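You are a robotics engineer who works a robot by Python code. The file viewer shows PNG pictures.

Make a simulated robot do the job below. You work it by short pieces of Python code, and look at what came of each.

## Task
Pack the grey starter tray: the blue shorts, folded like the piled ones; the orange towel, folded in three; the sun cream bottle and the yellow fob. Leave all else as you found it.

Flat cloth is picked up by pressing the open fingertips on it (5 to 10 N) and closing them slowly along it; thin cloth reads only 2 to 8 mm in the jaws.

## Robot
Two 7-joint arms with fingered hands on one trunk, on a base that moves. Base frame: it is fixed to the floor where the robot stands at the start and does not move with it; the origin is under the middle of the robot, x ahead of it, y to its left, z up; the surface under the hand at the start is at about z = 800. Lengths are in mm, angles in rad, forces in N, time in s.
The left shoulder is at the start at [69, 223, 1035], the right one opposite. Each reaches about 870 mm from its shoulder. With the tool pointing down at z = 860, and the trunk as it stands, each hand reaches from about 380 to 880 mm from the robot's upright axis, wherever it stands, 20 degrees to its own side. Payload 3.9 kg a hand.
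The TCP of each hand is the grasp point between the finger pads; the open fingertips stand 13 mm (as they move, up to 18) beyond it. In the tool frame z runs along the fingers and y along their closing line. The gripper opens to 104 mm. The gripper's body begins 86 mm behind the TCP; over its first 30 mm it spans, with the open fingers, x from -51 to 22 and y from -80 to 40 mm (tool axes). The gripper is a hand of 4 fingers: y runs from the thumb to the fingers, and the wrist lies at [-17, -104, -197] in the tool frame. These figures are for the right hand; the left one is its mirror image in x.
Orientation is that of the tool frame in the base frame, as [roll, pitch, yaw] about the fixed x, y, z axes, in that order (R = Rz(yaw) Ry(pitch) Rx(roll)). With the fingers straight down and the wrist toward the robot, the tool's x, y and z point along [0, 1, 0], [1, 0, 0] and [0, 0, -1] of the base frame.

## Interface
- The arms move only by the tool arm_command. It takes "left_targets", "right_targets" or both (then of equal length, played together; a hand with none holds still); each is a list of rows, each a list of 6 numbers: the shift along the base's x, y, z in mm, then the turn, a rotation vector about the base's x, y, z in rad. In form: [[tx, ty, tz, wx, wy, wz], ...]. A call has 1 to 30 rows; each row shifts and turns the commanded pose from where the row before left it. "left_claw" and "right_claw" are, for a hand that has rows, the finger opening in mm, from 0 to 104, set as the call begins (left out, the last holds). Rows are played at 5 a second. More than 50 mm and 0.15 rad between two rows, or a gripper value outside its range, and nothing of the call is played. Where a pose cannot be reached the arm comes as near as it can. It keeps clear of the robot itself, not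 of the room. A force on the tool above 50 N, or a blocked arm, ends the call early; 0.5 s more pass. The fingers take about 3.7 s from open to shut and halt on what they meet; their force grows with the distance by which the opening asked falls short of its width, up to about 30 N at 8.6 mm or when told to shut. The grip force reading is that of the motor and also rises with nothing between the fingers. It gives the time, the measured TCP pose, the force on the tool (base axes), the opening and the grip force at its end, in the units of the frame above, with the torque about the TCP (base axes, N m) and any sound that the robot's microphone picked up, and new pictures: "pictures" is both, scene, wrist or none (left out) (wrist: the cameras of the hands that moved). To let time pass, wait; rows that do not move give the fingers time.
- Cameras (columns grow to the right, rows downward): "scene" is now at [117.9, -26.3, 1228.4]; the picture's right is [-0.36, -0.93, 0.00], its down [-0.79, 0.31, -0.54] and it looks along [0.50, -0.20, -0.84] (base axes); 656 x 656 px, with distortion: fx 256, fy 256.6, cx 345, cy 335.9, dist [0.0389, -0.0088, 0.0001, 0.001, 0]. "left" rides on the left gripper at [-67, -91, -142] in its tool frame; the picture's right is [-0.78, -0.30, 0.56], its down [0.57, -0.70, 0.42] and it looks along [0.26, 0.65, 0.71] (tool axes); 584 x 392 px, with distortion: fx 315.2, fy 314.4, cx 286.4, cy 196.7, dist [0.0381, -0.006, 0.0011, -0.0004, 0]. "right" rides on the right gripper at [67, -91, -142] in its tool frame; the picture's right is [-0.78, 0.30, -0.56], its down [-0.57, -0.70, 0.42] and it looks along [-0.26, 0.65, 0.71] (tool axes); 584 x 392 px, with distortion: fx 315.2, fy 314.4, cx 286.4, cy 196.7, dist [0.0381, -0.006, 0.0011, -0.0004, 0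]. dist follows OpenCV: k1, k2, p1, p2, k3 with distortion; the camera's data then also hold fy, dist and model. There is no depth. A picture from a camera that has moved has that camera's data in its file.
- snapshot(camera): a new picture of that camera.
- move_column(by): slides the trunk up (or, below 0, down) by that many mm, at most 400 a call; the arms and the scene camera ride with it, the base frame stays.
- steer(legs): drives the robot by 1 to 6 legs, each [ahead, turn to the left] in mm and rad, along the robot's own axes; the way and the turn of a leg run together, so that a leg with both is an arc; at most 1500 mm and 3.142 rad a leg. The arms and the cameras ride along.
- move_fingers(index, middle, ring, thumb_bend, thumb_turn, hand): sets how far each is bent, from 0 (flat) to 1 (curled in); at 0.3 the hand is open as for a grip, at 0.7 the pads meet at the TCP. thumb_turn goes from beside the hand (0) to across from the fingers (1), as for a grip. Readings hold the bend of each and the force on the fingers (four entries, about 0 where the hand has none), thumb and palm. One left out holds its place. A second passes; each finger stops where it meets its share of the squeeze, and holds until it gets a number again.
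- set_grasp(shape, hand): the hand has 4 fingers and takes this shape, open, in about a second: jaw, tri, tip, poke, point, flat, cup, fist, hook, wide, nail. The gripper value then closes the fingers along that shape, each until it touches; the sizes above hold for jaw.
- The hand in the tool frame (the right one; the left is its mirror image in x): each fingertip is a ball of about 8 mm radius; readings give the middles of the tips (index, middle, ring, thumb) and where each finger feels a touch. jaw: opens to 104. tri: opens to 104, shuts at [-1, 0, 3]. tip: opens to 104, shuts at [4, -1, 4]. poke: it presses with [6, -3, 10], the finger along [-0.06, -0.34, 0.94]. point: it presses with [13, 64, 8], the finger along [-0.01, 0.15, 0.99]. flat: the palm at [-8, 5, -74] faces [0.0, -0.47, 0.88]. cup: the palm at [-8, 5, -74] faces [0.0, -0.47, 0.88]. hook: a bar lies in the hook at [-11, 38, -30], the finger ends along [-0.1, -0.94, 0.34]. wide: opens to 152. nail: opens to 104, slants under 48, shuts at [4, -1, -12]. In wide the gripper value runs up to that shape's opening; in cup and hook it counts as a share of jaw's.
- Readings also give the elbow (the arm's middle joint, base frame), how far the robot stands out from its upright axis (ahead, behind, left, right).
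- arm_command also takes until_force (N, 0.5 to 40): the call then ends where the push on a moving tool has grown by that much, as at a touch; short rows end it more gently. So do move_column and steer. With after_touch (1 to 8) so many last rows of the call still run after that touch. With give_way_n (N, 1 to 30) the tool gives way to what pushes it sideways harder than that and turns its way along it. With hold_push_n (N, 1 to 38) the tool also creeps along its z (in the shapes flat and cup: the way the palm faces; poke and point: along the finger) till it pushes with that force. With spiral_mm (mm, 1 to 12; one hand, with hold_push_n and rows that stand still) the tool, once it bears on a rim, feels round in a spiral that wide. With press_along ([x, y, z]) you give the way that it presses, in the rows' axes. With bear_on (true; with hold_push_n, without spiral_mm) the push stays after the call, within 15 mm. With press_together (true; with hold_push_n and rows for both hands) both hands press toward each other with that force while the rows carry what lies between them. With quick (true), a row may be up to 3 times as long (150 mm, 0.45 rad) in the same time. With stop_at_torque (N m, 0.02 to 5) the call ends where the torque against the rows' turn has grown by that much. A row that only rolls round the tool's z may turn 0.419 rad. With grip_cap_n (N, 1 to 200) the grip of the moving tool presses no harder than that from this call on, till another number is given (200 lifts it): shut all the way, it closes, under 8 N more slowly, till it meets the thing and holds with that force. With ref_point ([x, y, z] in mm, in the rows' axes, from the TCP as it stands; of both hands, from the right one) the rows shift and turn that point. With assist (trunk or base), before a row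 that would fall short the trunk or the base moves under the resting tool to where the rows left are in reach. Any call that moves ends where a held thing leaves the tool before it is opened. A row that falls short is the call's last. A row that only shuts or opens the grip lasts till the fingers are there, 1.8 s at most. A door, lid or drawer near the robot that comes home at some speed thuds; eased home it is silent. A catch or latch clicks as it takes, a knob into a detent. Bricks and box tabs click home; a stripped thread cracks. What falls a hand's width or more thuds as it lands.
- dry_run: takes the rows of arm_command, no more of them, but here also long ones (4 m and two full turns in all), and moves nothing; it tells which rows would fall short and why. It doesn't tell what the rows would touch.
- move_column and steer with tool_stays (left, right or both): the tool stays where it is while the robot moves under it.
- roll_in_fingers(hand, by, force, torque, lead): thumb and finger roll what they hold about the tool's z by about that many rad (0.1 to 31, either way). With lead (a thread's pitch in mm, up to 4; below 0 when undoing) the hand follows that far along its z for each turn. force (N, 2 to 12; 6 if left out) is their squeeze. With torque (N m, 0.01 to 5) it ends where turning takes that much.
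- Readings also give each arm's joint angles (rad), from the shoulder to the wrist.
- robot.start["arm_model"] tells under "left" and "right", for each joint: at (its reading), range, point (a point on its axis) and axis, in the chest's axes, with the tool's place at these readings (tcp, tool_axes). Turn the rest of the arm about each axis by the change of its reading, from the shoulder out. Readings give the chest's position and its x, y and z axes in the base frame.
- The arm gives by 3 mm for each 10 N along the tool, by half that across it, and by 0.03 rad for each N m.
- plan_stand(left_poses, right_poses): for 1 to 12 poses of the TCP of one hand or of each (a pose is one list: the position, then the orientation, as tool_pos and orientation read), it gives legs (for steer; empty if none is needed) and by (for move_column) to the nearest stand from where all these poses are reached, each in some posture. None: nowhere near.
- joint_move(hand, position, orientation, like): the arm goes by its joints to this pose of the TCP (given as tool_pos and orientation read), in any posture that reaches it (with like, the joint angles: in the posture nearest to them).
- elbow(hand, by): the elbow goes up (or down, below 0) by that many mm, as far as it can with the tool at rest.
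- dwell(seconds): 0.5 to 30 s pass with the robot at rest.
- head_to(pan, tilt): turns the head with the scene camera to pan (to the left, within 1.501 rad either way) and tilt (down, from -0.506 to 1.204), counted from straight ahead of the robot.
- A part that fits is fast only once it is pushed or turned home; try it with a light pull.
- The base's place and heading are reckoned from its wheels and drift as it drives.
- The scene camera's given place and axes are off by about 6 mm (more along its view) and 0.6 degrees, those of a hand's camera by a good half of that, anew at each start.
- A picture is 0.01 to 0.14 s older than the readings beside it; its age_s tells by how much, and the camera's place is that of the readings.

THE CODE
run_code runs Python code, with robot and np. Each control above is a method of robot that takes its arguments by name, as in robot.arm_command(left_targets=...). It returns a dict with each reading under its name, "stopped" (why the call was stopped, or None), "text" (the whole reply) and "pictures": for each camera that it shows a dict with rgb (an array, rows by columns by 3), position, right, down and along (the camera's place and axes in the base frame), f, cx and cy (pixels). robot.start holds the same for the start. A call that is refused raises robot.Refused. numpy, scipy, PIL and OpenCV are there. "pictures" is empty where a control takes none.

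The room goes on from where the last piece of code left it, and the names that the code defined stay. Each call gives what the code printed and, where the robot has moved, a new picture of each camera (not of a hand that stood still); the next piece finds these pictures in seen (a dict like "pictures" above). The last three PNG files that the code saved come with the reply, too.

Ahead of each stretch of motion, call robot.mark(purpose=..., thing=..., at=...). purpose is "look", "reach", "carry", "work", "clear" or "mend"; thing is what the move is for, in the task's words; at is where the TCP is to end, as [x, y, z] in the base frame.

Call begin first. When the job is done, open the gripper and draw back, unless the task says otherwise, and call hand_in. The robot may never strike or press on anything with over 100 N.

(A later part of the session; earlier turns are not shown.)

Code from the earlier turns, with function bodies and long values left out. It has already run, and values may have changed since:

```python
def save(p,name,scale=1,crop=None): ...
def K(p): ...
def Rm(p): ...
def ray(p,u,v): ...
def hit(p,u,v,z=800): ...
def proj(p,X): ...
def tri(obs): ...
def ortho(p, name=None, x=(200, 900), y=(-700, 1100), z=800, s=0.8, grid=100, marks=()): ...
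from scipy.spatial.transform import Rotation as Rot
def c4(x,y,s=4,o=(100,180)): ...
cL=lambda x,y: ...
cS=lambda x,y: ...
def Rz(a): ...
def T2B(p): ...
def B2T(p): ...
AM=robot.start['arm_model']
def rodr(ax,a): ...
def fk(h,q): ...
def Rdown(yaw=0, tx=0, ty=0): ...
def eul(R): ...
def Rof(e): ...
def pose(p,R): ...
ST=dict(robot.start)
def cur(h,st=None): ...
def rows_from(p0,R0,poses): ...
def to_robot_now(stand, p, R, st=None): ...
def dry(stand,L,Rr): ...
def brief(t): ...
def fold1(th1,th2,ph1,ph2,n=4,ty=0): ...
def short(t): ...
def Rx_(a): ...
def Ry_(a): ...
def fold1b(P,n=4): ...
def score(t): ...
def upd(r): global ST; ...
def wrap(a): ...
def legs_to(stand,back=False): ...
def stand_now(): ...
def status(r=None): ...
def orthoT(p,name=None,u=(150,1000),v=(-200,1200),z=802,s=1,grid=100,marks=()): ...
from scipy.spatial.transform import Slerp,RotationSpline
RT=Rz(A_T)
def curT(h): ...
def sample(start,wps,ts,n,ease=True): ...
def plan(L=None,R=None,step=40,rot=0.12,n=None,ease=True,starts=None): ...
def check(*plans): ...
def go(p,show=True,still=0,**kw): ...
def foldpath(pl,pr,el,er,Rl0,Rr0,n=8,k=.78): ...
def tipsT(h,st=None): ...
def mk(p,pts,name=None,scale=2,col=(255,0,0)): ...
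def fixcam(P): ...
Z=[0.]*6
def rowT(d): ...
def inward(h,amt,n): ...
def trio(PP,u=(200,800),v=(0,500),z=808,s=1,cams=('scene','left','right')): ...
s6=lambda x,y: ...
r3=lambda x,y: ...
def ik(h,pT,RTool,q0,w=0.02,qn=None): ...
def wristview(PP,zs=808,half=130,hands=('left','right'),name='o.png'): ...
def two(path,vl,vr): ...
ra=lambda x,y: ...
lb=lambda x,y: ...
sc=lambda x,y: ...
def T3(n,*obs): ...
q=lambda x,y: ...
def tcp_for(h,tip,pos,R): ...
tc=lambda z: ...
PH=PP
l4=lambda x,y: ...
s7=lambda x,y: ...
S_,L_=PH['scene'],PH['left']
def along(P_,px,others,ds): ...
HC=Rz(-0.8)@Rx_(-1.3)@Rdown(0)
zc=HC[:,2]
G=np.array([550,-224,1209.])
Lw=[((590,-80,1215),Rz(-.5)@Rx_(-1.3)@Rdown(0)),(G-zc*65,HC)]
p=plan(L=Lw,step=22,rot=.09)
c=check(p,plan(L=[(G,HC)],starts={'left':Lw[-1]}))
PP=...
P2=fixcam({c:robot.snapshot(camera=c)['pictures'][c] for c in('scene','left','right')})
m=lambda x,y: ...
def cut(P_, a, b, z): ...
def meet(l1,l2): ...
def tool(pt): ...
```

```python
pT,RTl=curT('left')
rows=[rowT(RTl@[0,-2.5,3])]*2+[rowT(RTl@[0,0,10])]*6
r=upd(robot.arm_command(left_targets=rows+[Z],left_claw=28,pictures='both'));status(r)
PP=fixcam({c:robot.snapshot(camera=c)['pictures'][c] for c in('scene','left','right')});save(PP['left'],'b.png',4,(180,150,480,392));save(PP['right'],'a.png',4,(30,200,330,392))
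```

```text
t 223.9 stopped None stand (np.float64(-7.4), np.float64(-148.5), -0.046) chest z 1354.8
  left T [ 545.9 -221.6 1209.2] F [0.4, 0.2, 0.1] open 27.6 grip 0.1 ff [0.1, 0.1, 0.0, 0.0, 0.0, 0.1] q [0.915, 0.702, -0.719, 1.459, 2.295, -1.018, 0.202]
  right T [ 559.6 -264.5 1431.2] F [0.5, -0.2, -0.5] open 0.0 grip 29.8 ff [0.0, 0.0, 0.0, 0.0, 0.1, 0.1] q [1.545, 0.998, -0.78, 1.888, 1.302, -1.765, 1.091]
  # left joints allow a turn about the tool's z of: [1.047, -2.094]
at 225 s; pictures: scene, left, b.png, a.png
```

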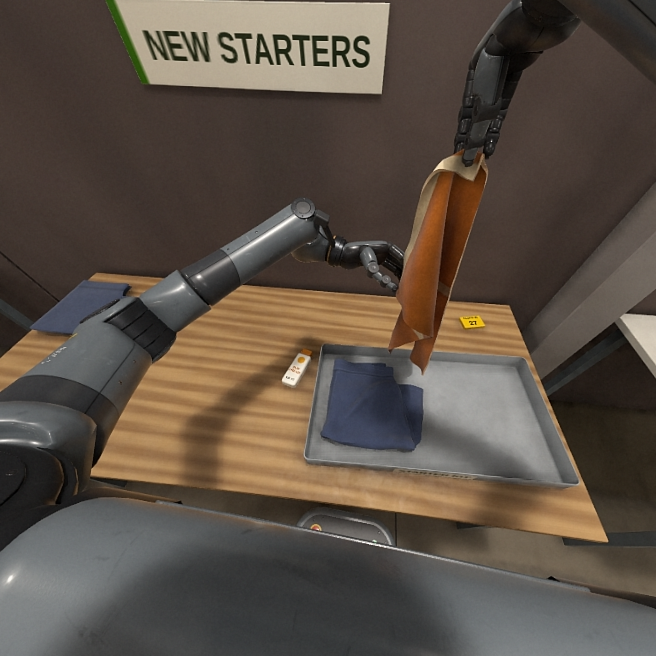

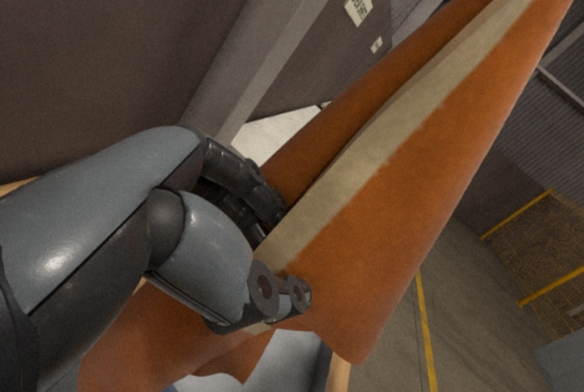

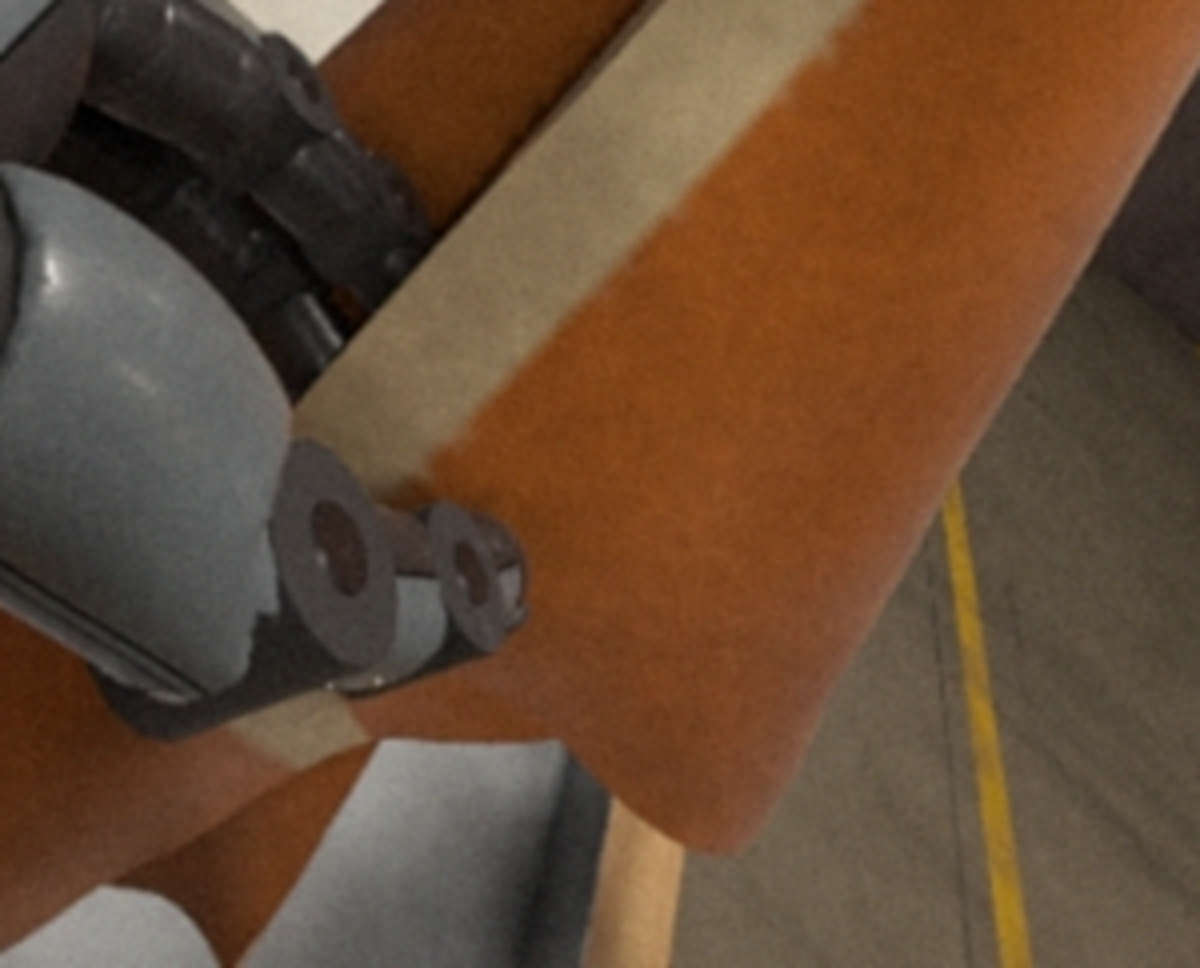

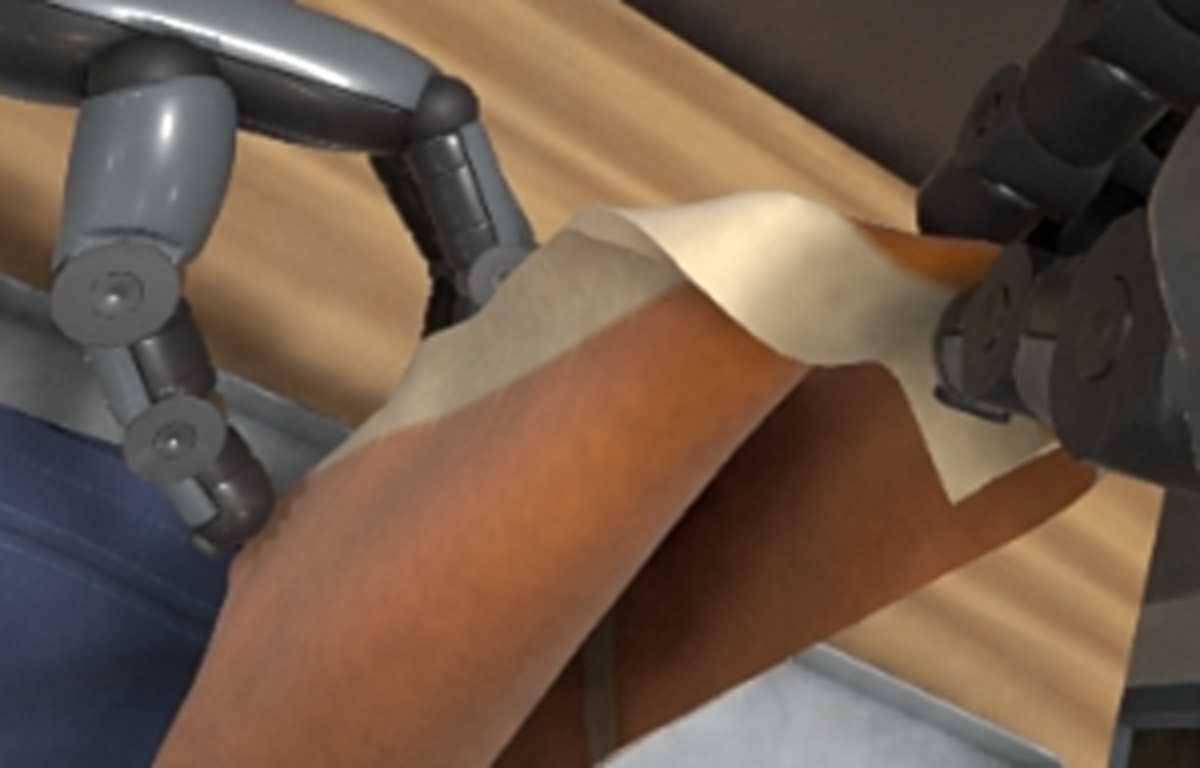

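```python
print(curT('left')); print(curT('right'))
PP={}
for c in ['scene','left','right']:
    r=robot.snapshot(camera=c); PP.update(r['pictures'])
fixcam(PP)
save(PP['scene'],'s.png',1.5); save(PP['left'],'l.png',1.5); save(PP['right'],'r.png',1.5)
```

```text
(array([ 545.9, -221.6, 1209.2]), array([[ 0.2,  0.7, -0.7],
       [ 0.2, -0.7, -0.7],
       [-1. ,  0. , -0.3]]))
(array([ 559.6, -264.5, 1431.2]), array([[ 0.,  1.,  0.],
       [ 1., -0.,  0.],
       [ 0.,  0., -1.]]))
at 228 s; pictures: s.png, l.png, r.png
```

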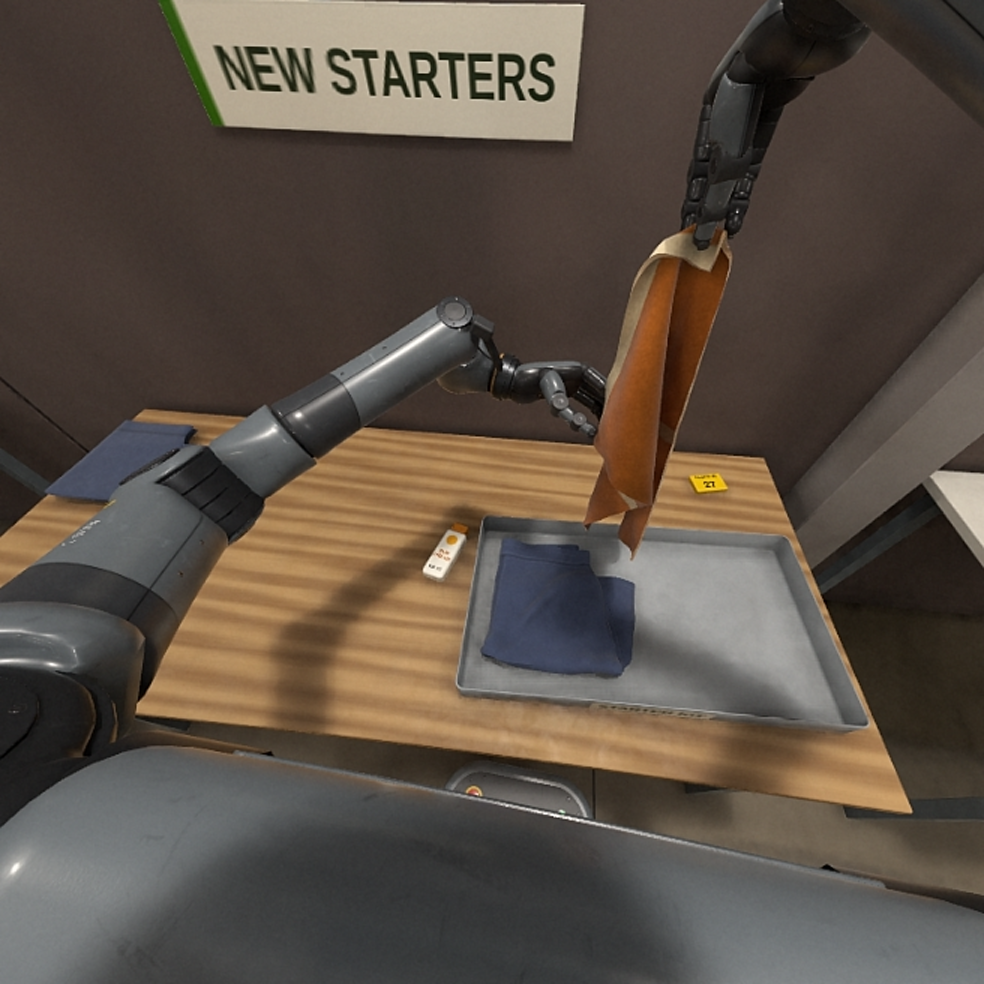

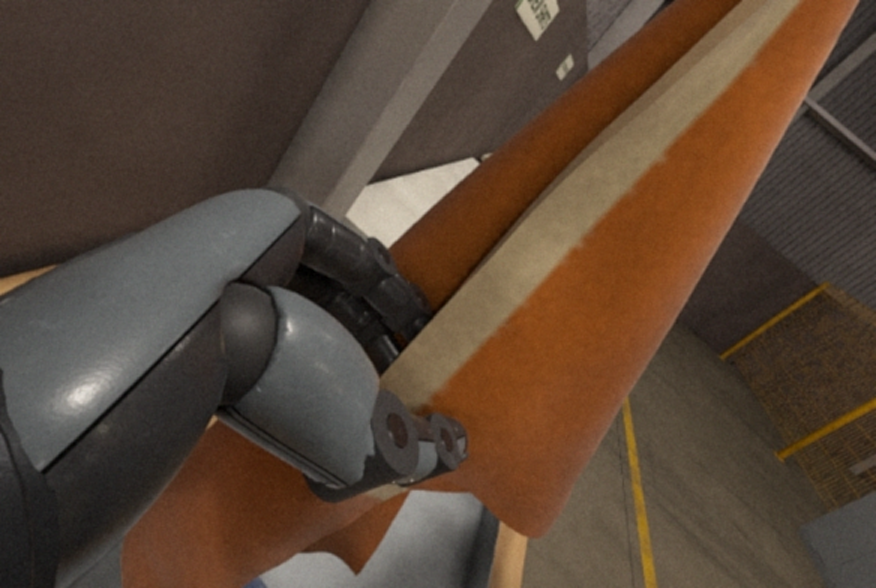

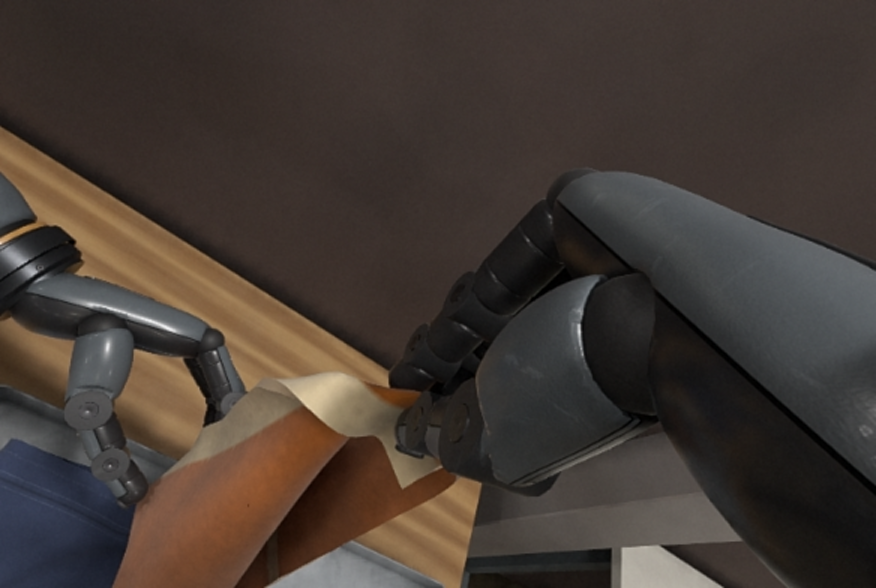

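```python
robot.mark(purpose='reach',thing='orange towel, second corner',at=T2B(curT('left')[0]).tolist())
r=upd(robot.arm_command(left_targets=[[0.]*6]*7,left_claw=0,pictures='both'));status(r)
PP={}
for c in ['scene','left','right']:
    PP.update(robot.snapshot(camera=c)['pictures'])
PP=fixcam(PP)
print(tipsT('left'))
save(PP['scene'],'s.png',3,crop=(320,130,540,400)); save(PP['left'],'l.png',1.5); save(PP['right'],'r.png',1.5)
```

```text
t 231.0 stopped None stand (np.float64(-7.4), np.float64(-148.5), -0.046) chest z 1354.8
  left T [ 546.  -221.6 1209.3] F [0.5, 0.2, 0.6] open 0.0 grip 30.3 ff [0.0, 0.0, 0.0, 0.0, 0.1, 0.1] q [0.915, 0.702, -0.719, 1.459, 2.295, -1.018, 0.202]
  right T [ 559.6 -264.7 1430.8] F [0.4, 0.0, -1.1] open 0.0 grip 29.6 ff [0.0, 0.1, 0.0, 0.0, 0.1, 0.0] q [1.545, 0.998, -0.78, 1.888, 1.302, -1.765, 1.091]
  # left joints allow a turn about the tool's z of: [1.047, -2.094]
[[ 545.8 -230.7 1214.6]
 [ 547.5 -227.  1197.1]
 [ 552.8 -216.9 1181.5]
 [ 538.3 -218.2 1207.3]]
at 231 s; pictures: scene, left, s.png, l.png, r.png
```

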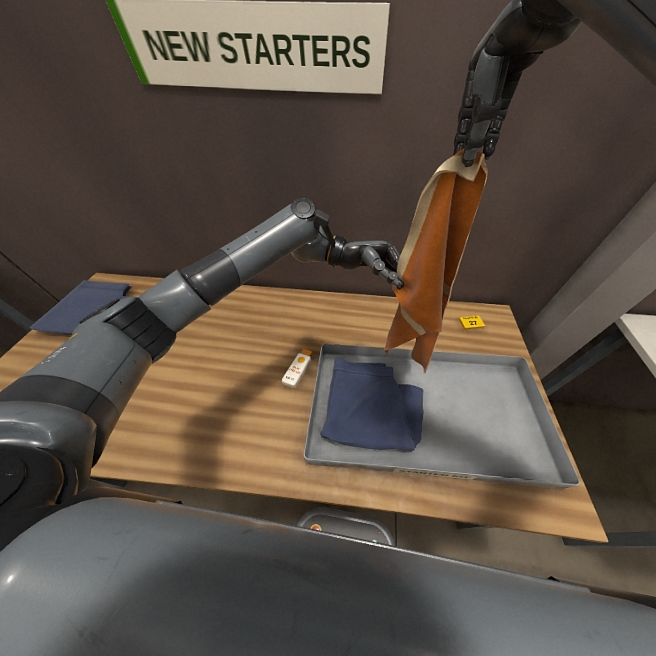

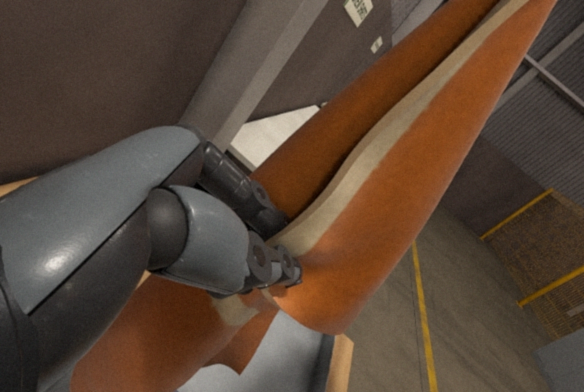

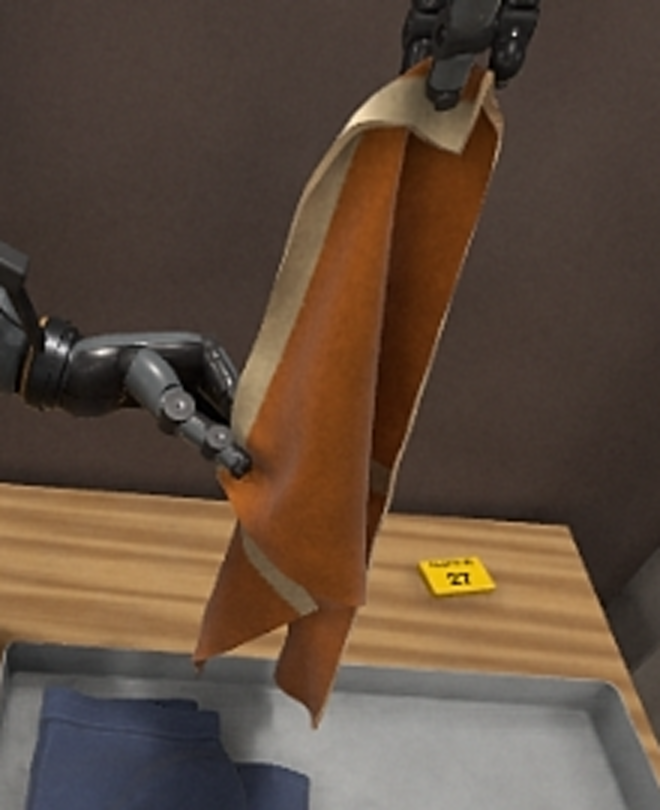

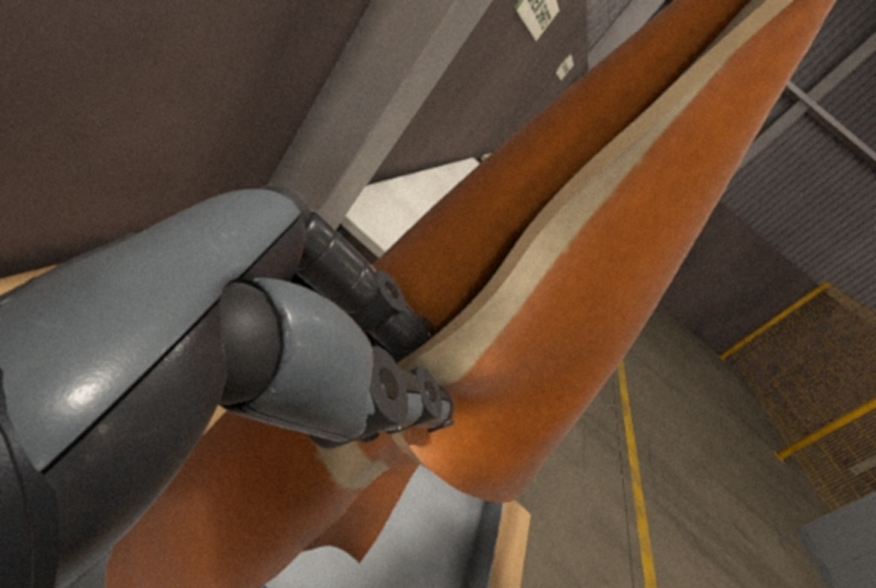

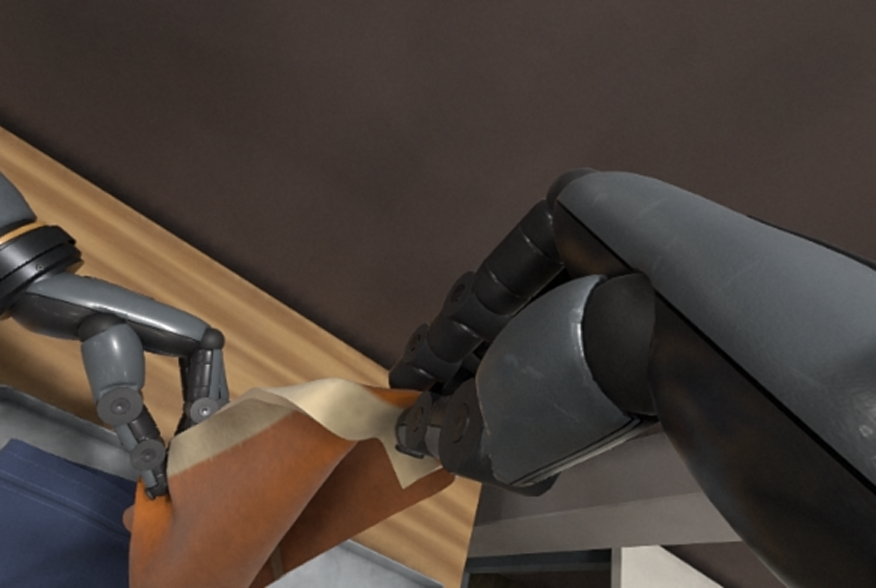

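```python
print({k:v for k,v in ST.items() if 'stand' in k or 'trunk' in k or 'elbow' in k})
print(AM['left']['range']); print(AM['right']['range'])
S0=np.array(stand_now(),float)
def pre(p,dh):  # where a pose must be now so that it lands at p after turning in place by dh
    q=Rz(-dh)@(np.array(p,float)-[S0[0],S0[1],0])+[S0[0],S0[1],0];return q
dh=-0.70
Lp=pre((578,-560,1400),dh);Rp=pre((335,-560,1400),dh);print(Lp,Rp)
save(orthoT(PP['scene'],u=(150,950),v=(-800,150),z=860,s=1,grid=100),'o.png')
```

```text
{'left_elbow': [286.9, 244.9, 1247.9], 'right_elbow': [387.9, -478.9, 1439.0], 'trunk travel left (down, up)': [-807.0, 133.0], 'stands out': [660.0, 240.0, 440.0, 450.0]}
[[-1.15192, 2.96706], [-0.40143, 2.56563], [-2.56563, 2.56563], [0.03491, 2.51327], [-2.86234, 2.86234], [-2.00713, 2.00713], [-3.00197, 3.00197]]
[[-1.15192, 2.96706], [-0.40143, 2.56563], [-2.56563, 2.56563], [0.03491, 2.51327], [-2.86234, 2.86234], [-2.00713, 2.00713], [-3.00197, 3.00197]]
[ 705.4  -86.1 1400. ] [ 519.6 -242.7 1400. ]
at 231 s; pictures: o.png
```

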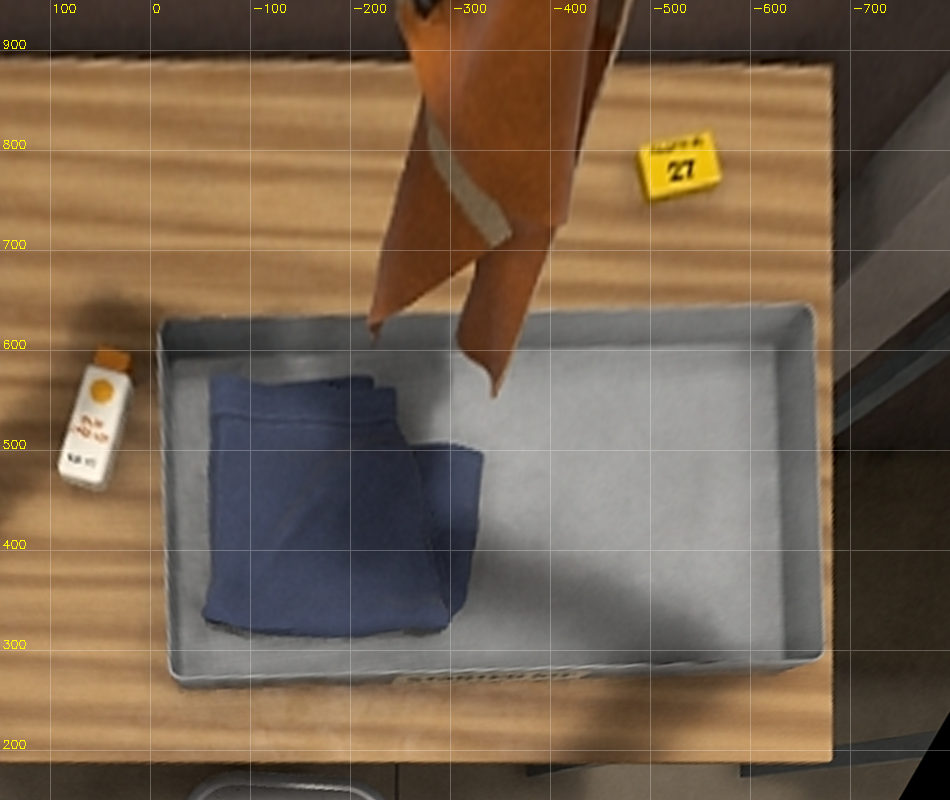

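```python
YW=-1.54
def HP(v,z,tx=0,d=122,uc=457):
    uc=uc+0.03*(-450-v)
    R=Rdown(YW,tx)
    return ((uc+d,v+d*0.03,z),R),((uc-d,v-d*0.03,z),R)
print(Rdown(YW,-0.5)[:,2])
for stand in [(-7,-148,-0.746),(-7,-148,-0.9),(-7,-200,-0.75),(20,-120,-0.8)]:
  for dz in (0,100,200):
    way=[HP(-560,1400-dz),HP(-560,1290),HP(-400,1130),HP(-480,1040),HP(-550,960),HP(-480,890,-0.3),HP(-400,830,-0.6)]
    L=[(np.array(w[0][0])+[0,0,dz],w[0][1]) for w in way];R=[(np.array(w[1][0])+[0,0,dz],w[1][1]) for w in way]
    try:
        t=dry(stand,L,R)['text'];print(stand,dz,short(t))
    except Exception as e: print(stand,dz,e)
```

```text
[ 0.  -0.5 -0.9]
(-7, -148, -0.746) 0 right : row 7 (row 7:   meet the robot's body; short by 8.0 mm
(-7, -148, -0.746) 100 OK
(-7, -148, -0.746) 200 right : row 7 (row 7: joint 6, 7 at its end ; short by 9.0 mm
(-7, -148, -0.9) 0 right : row 7 (row 7:   meet the robot's body; short by 36.0 mm
(-7, -148, -0.9) 100 right : row 7 (row 7:   meet the robot's body; short by 11.0 mm
(-7, -148, -0.9) 200 right : row 7 (row 7:   meet the robot's body; short by 14.0 mm
(-7, -200, -0.75) 0 right : row 7 (row 7:   meet the robot's body; short by 33.0 mm
(-7, -200, -0.75) 100 right : row 7 (row 7:   meet the robot's body; short by 19.0 mm
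(-7, -200, -0.75) 200 right : row 7 (row 7: joint 6, 7 at its end ; short by 34.0 mm
(20, -120, -0.8) 0 OK
(20, -120, -0.8) 100 OK
(20, -120, -0.8) 200 right : row 7 (row 7: joint 6, 7 at its end ; short by 12.0 mm
at 231 s; pictures: scene
```

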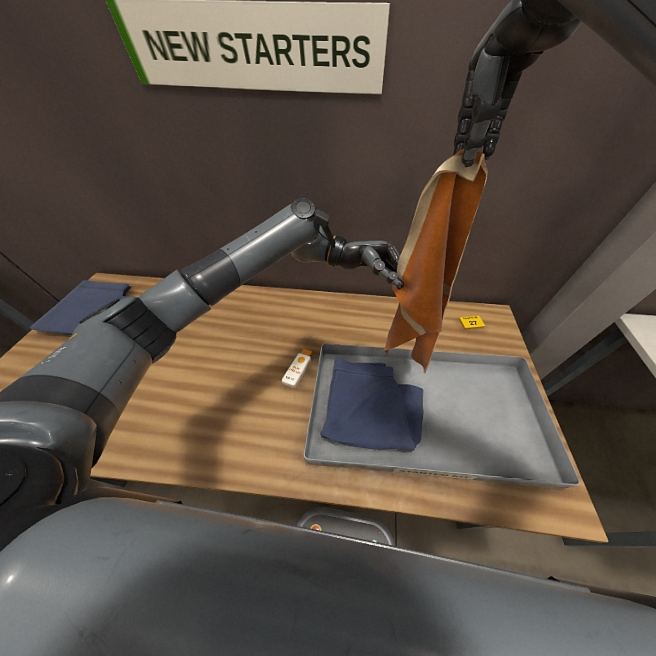

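```python
for stand in [(-7,-148,-0.6),(-7,-148,-0.68)]:
  for dz in (30,80,130):
    way=[HP(-560,1400-dz),HP(-560,1290),HP(-400,1130),HP(-480,1040),HP(-550,960),HP(-480,890,-0.3),HP(-400,830,-0.6),HP(-370,830,-0.6)]
    L=[(np.array(w[0][0])+[0,0,dz],w[0][1]) for w in way];R=[(np.array(w[1][0])+[0,0,dz],w[1][1]) for w in way]
    print(stand,dz,short(dry(stand,L,R)['text']))
dh=-0.63
yw=YW-dh
Rp=pre((338,-560,1400),dh);print(Rp,yw)
pl,Rl=curT('left');pr,Rr=curT('right')
d0=pl-pr;d1=Rz(yw)@np.array([0,234.,0])
Lw=[];Rw=[]
for s in (0.25,0.5,0.75,1):
    om=np.arccos(d0@d1/np.linalg.norm(d0)/np.linalg.norm(d1))
    e=(np.sin((1-s)*om)*d0/np.linalg.norm(d0)+np.sin(s*om)*d1/np.linalg.norm(d1))/np.sin(om)
    dist=np.linalg.norm(d0)*(1-s)+234*s-10*np.sin(np.pi*s)
    p=pr+(Rp-pr)*s
    Rw.append((p,Rdown(yw*s)))
    Lw.append((p+e*dist,Slerp([0,1],Rot.from_matrix([Rl,Rdown(yw)]))(s).as_matrix()))
P=plan(L=Lw,R=Rw,step=25,rot=0.09);print(check(P));print([np.round(w[0]) for w in Lw])
```

```text
(-7, -148, -0.6) 30 OK
(-7, -148, -0.6) 80 right : row 7, 8 (row 7: joint 6, 7 at its end ; short by 32.0 mm
(-7, -148, -0.6) 130 right : row 7, 8 (row 7: joint 6, 7 at its end ; short by 49.0 mm
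(-7, -148, -0.68) 30 right : row 8 (row 8:   meet the robot's body; short by 5.0 mm
(-7, -148, -0.68) 80 OK
(-7, -148, -0.68) 130 right : row 7, 8 (row 7: joint 6, 7 at its end ; short by 23.0 mm
[ 514.1 -277.5 1400. ] -0.91
(15, 1, 'every row is in reach')
[array([ 600., -180., 1227.]), array([ 647., -150., 1268.]), array([ 681., -134., 1327.]), array([ 699., -134., 1400.])]
at 231 s; pictures: scene
```

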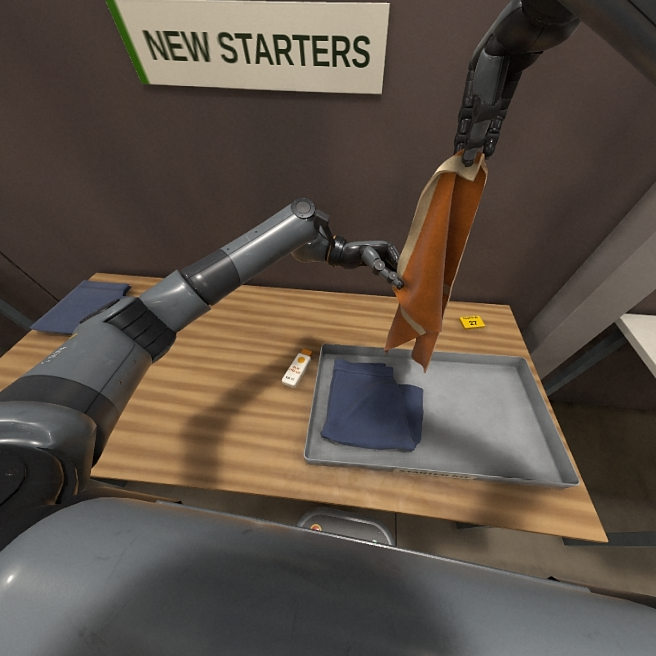

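```python
dh=-0.66
yw=YW-dh
Rp=pre((338,-560,1400),dh)
d1=Rz(yw)@np.array([0,234.,0]);Lw=[];Rw=[]
for s in (0.25,0.5,0.75,1):
    om=np.arccos(d0@d1/np.linalg.norm(d0)/np.linalg.norm(d1))
    e=(np.sin((1-s)*om)*d0/np.linalg.norm(d0)+np.sin(s*om)*d1/np.linalg.norm(d1))/np.sin(om)
    dist=np.linalg.norm(d0)*(1-s)+234*s-10*np.sin(np.pi*s)
    p=pr+(Rp-pr)*s
    Rw.append((p,Rdown(yw*s)))
    Lw.append((p+e*dist,Slerp([0,1],Rot.from_matrix([Rl,Rdown(yw)]))(s).as_matrix()))
P=plan(L=Lw,R=Rw,step=22,rot=0.08);c=check(P);print(c)
assert 'every' in c[2]
robot.mark(purpose='work',thing='orange towel, spread by two corners',at=T2B(Lw[-1][0]).tolist())
r=go(P,still=3)
def snaps(cs=('scene','left','right')):
    PP={}
    for c in cs: PP.update(robot.snapshot(camera=c)['pictures'])
    return fixcam(PP)
PP=snaps()
save(PP['scene'],'s.png',2.5,crop=(240,100,600,480))
```

```text
(17, 1, 'every row is in reach')
t 235.2 stopped None stand (np.float64(-7.4), np.float64(-148.5), -0.046) chest z 1354.1
  left T [ 698.  -113.  1399.1] F [-0.7, -1.4, -0.4] open 0.0 grip 29.6 ff [0.1, 0.1, 0.1, 0.0, 0.0, 0.0] q [1.676, 0.737, -0.937, 1.103, 1.639, -1.384, -0.072]
  right T [ 518.6 -261.2 1400.5] F [1.5, 1.2, -0.3] open 0.0 grip 29.9 ff [0.1, 0.0, 0.1, 0.0, 0.1, 0.0] q [2.054, 1.005, -1.393, 1.922, 1.621, -1.939, 2.07]
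  # left joints allow a turn about the tool's z of: [0.349, -0.698]
  # right joints allow a turn about the tool's z of: [1.222, -3.316]
at 236 s; pictures: scene, right, left, s.png
```

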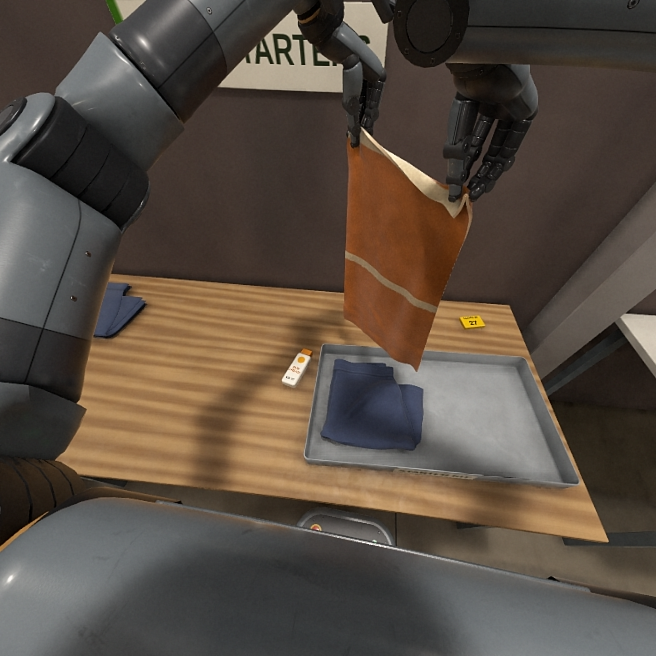

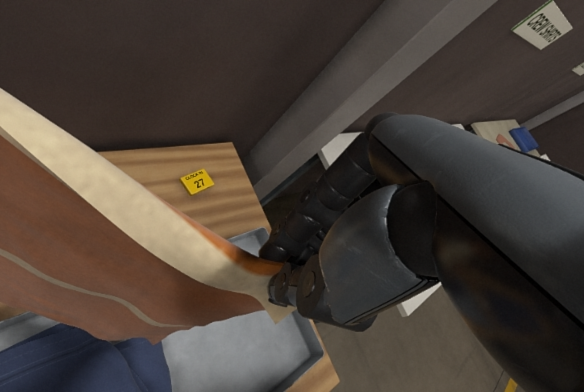

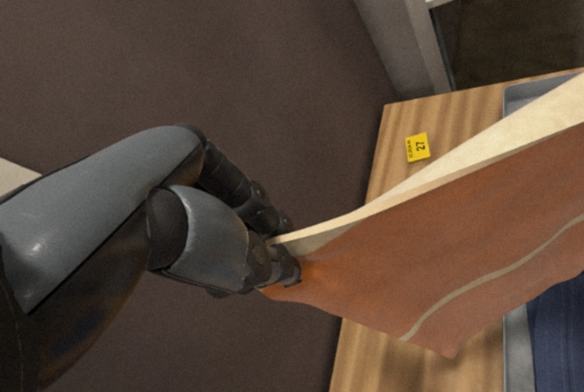

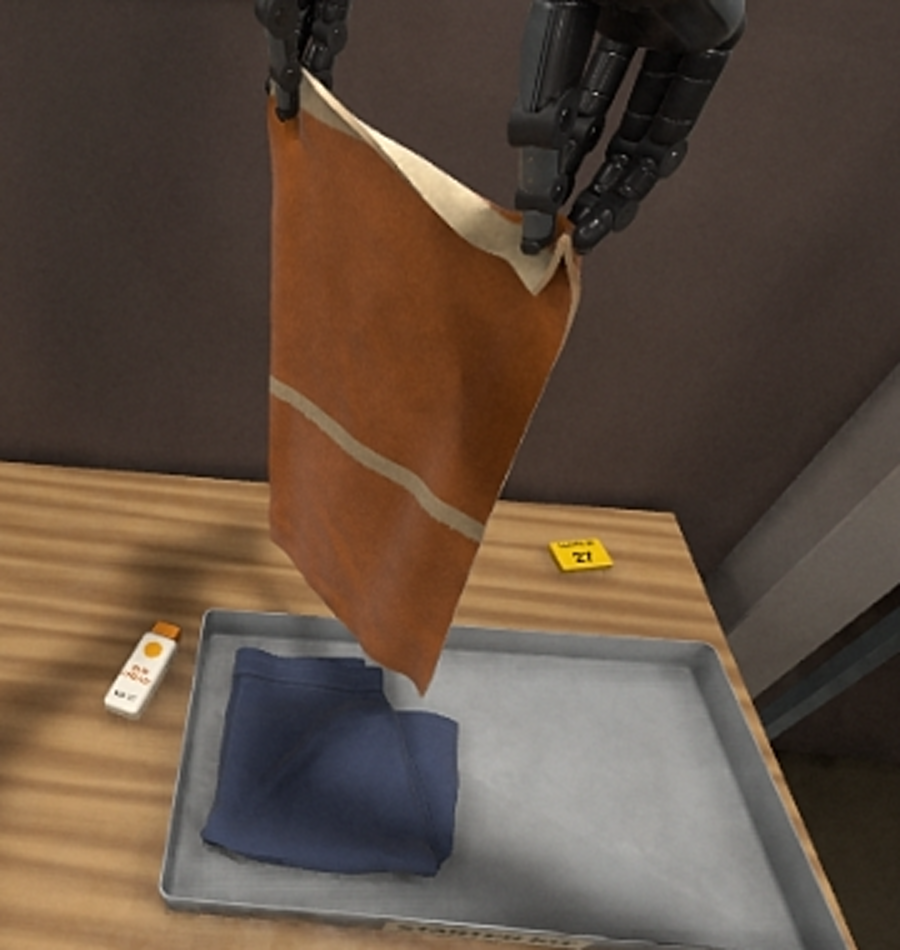

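```python
import time
time.sleep(2)
PP=snaps()
save(PP['scene'],'s.png',3,crop=(290,100,560,420));save(PP['left'],'l.png',2);save(PP['right'],'r.png',2)
```

```text
at 238 s; pictures: s.png, l.png, r.png
```

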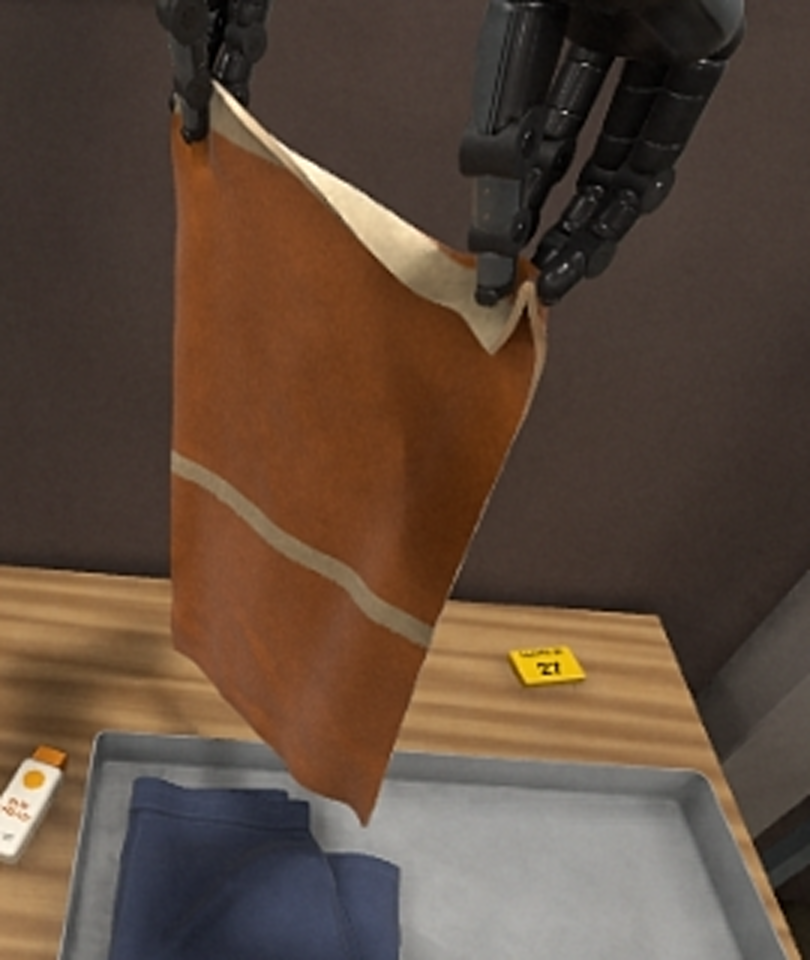

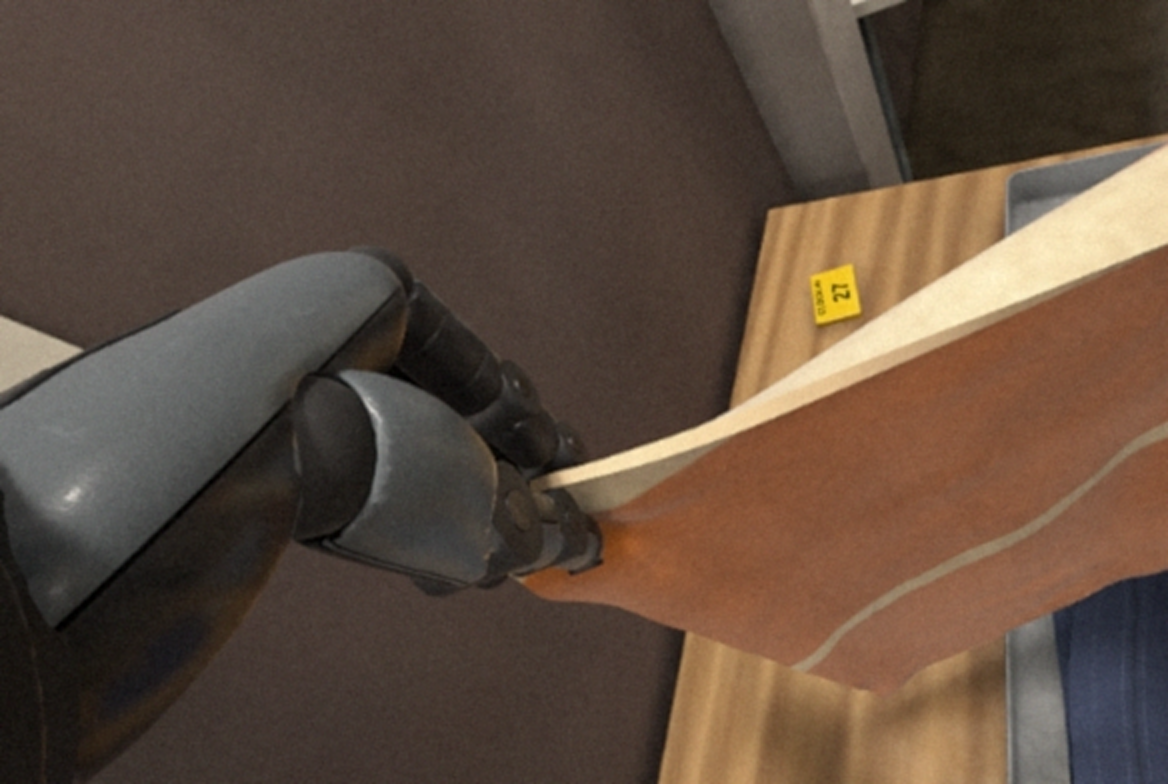

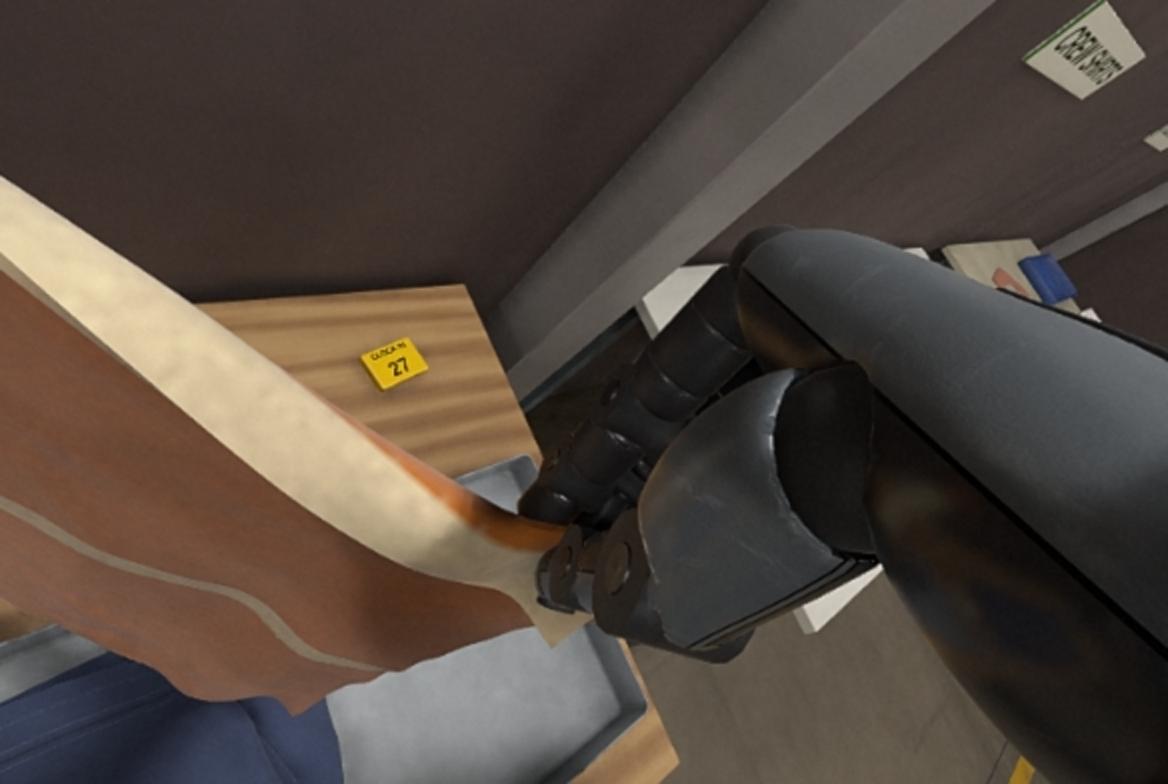

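```python
def sc(x,y,s=3,o=(290,100)): return ((x+.5)/s-.5+o[0],(y+.5)/s-.5+o[1])
def wc(x,y): return ((x+.5)/2-.5,(y+.5)/2-.5)
S,Lc,Rc=PP['scene'],PP['left'],PP['right']
bl=T3('bottom left',(S,*sc(173,648)),(Lc,*wc(884,695)))
br=T3('bottom right',(S,*sc(367,827)),(Rc,*wc(296,715)))
sl=T3('stripe left',(S,*sc(172,461)),(Lc,*wc(800,669)))
sr=T3('stripe right',(S,*sc(428,638)),(Rc,*wc(380,670)))
cb=T3('corner B',(S,*sc(493,354)),(Rc,*wc(553,646)))
pl=curT('left')[0];pr=curT('right')[0];ax=(pl-pr)/np.linalg.norm(pl-pr);nrm=np.cross(ax,[0,0,1.])
def plane(cam,px):
    o=B2T(cam['position']);d=RT.T@ray(cam,*px) if not isinstance(ray(cam,*px),tuple) else RT.T@ray(cam,*px)[1]
    t=((pl-o)@nrm)/(d@nrm);return o+t*d
for n,px in dict(bl=(173,648),br=(367,827),sl=(172,461),sr=(428,638),topL=(214,82),sideL=(174,130),sideR=(546,330),bandL=(214,135)).items():
    X=plane(S,sc(*px));print(n,np.round(X),'along',round((X-pr)@ax),'down',round(1400-X[2]))
for n,X in dict(bl=bl,br=br,sl=sl,sr=sr,cb=cb).items(): print(n,'along',round((X-pr)@ax),'nrm',round((X-pr)@nrm),'down',round(1400-X[2]))
print(np.linalg.norm(pl-pr))
```

```text
bottom left [694.7 -96.1 937.7] [array([ 2.2, -0.2]), array([0.5, 5.2])]
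bottom right [ 481.6 -284.2  954.1] [array([ 0.4, -0. ]), array([-0.7,  0.4])]
stripe left [ 692.6  -92.1 1172. ] [array([ 2.2, -0.2]), array([0.2, 6. ])]
stripe right [ 494.2 -276.9 1181.3] [array([-0.6,  0.1]), array([ 1. , -0.5])]
corner B [ 487.8 -255.4 1374.9] [array([ 0.2, -0.1]), array([-0.6,  0.3])]
bl [732. -85. 896.] along 279 down 504
br [ 489. -286.  942.] along -36 down 458
sl [ 735.  -82. 1142.] along 283 down 258
sr [ 497. -279. 1179.] along -26 down 221
topL [ 703. -109. 1421.] along 239 down -21
sideL [ 736.  -82. 1388.] along 282 down 12
sideR [ 498. -278. 1381.] along -26 down 19
bandL [ 702. -110. 1396.] along 237 down 4
bl along 244 nrm -15 down 462
br along -40 nrm -6 down 446
sl along 243 nrm -20 down 228
sr along -27 nrm -3 down 219
cb along -20 nrm -24 down 25
232.72765198832738
at 238 s; pictures: none, as the robot has not moved
```

```python
robot.mark(purpose='carry',thing='orange towel, over the starter tray',at=T2B([342,-555,1320]).tolist())
r=upd(robot.steer(legs=[[0,-0.655]]));status(r)
PP=snaps()
save(orthoT(PP['scene'],u=(150,950),v=(-800,150),z=860,s=1,grid=100),'o.png')
```

```text
t 240.8 stopped None stand (np.float64(-6.5), np.float64(-148.8), -0.678) chest z 1354.2
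  left T [ 580.2 -540.7 1399.7] F [-2.0, -0.8, -0.3] open 0.0 grip 30.1 ff [0.0, 0.0, 0.1, 0.0, 0.0, 0.0] q [1.677, 0.733, -0.935, 1.098, 1.637, -1.386, -0.073]
  right T [ 347.5 -551.5 1400.4] F [2.8, 0.1, -0.4] open 0.0 grip 30.2 ff [0.0, 0.0, 0.0, 0.0, 0.1, 0.0] q [2.053, 1.007, -1.391, 1.925, 1.621, -1.939, 2.072]
at 241 s; pictures: scene, right, left, o.png
```

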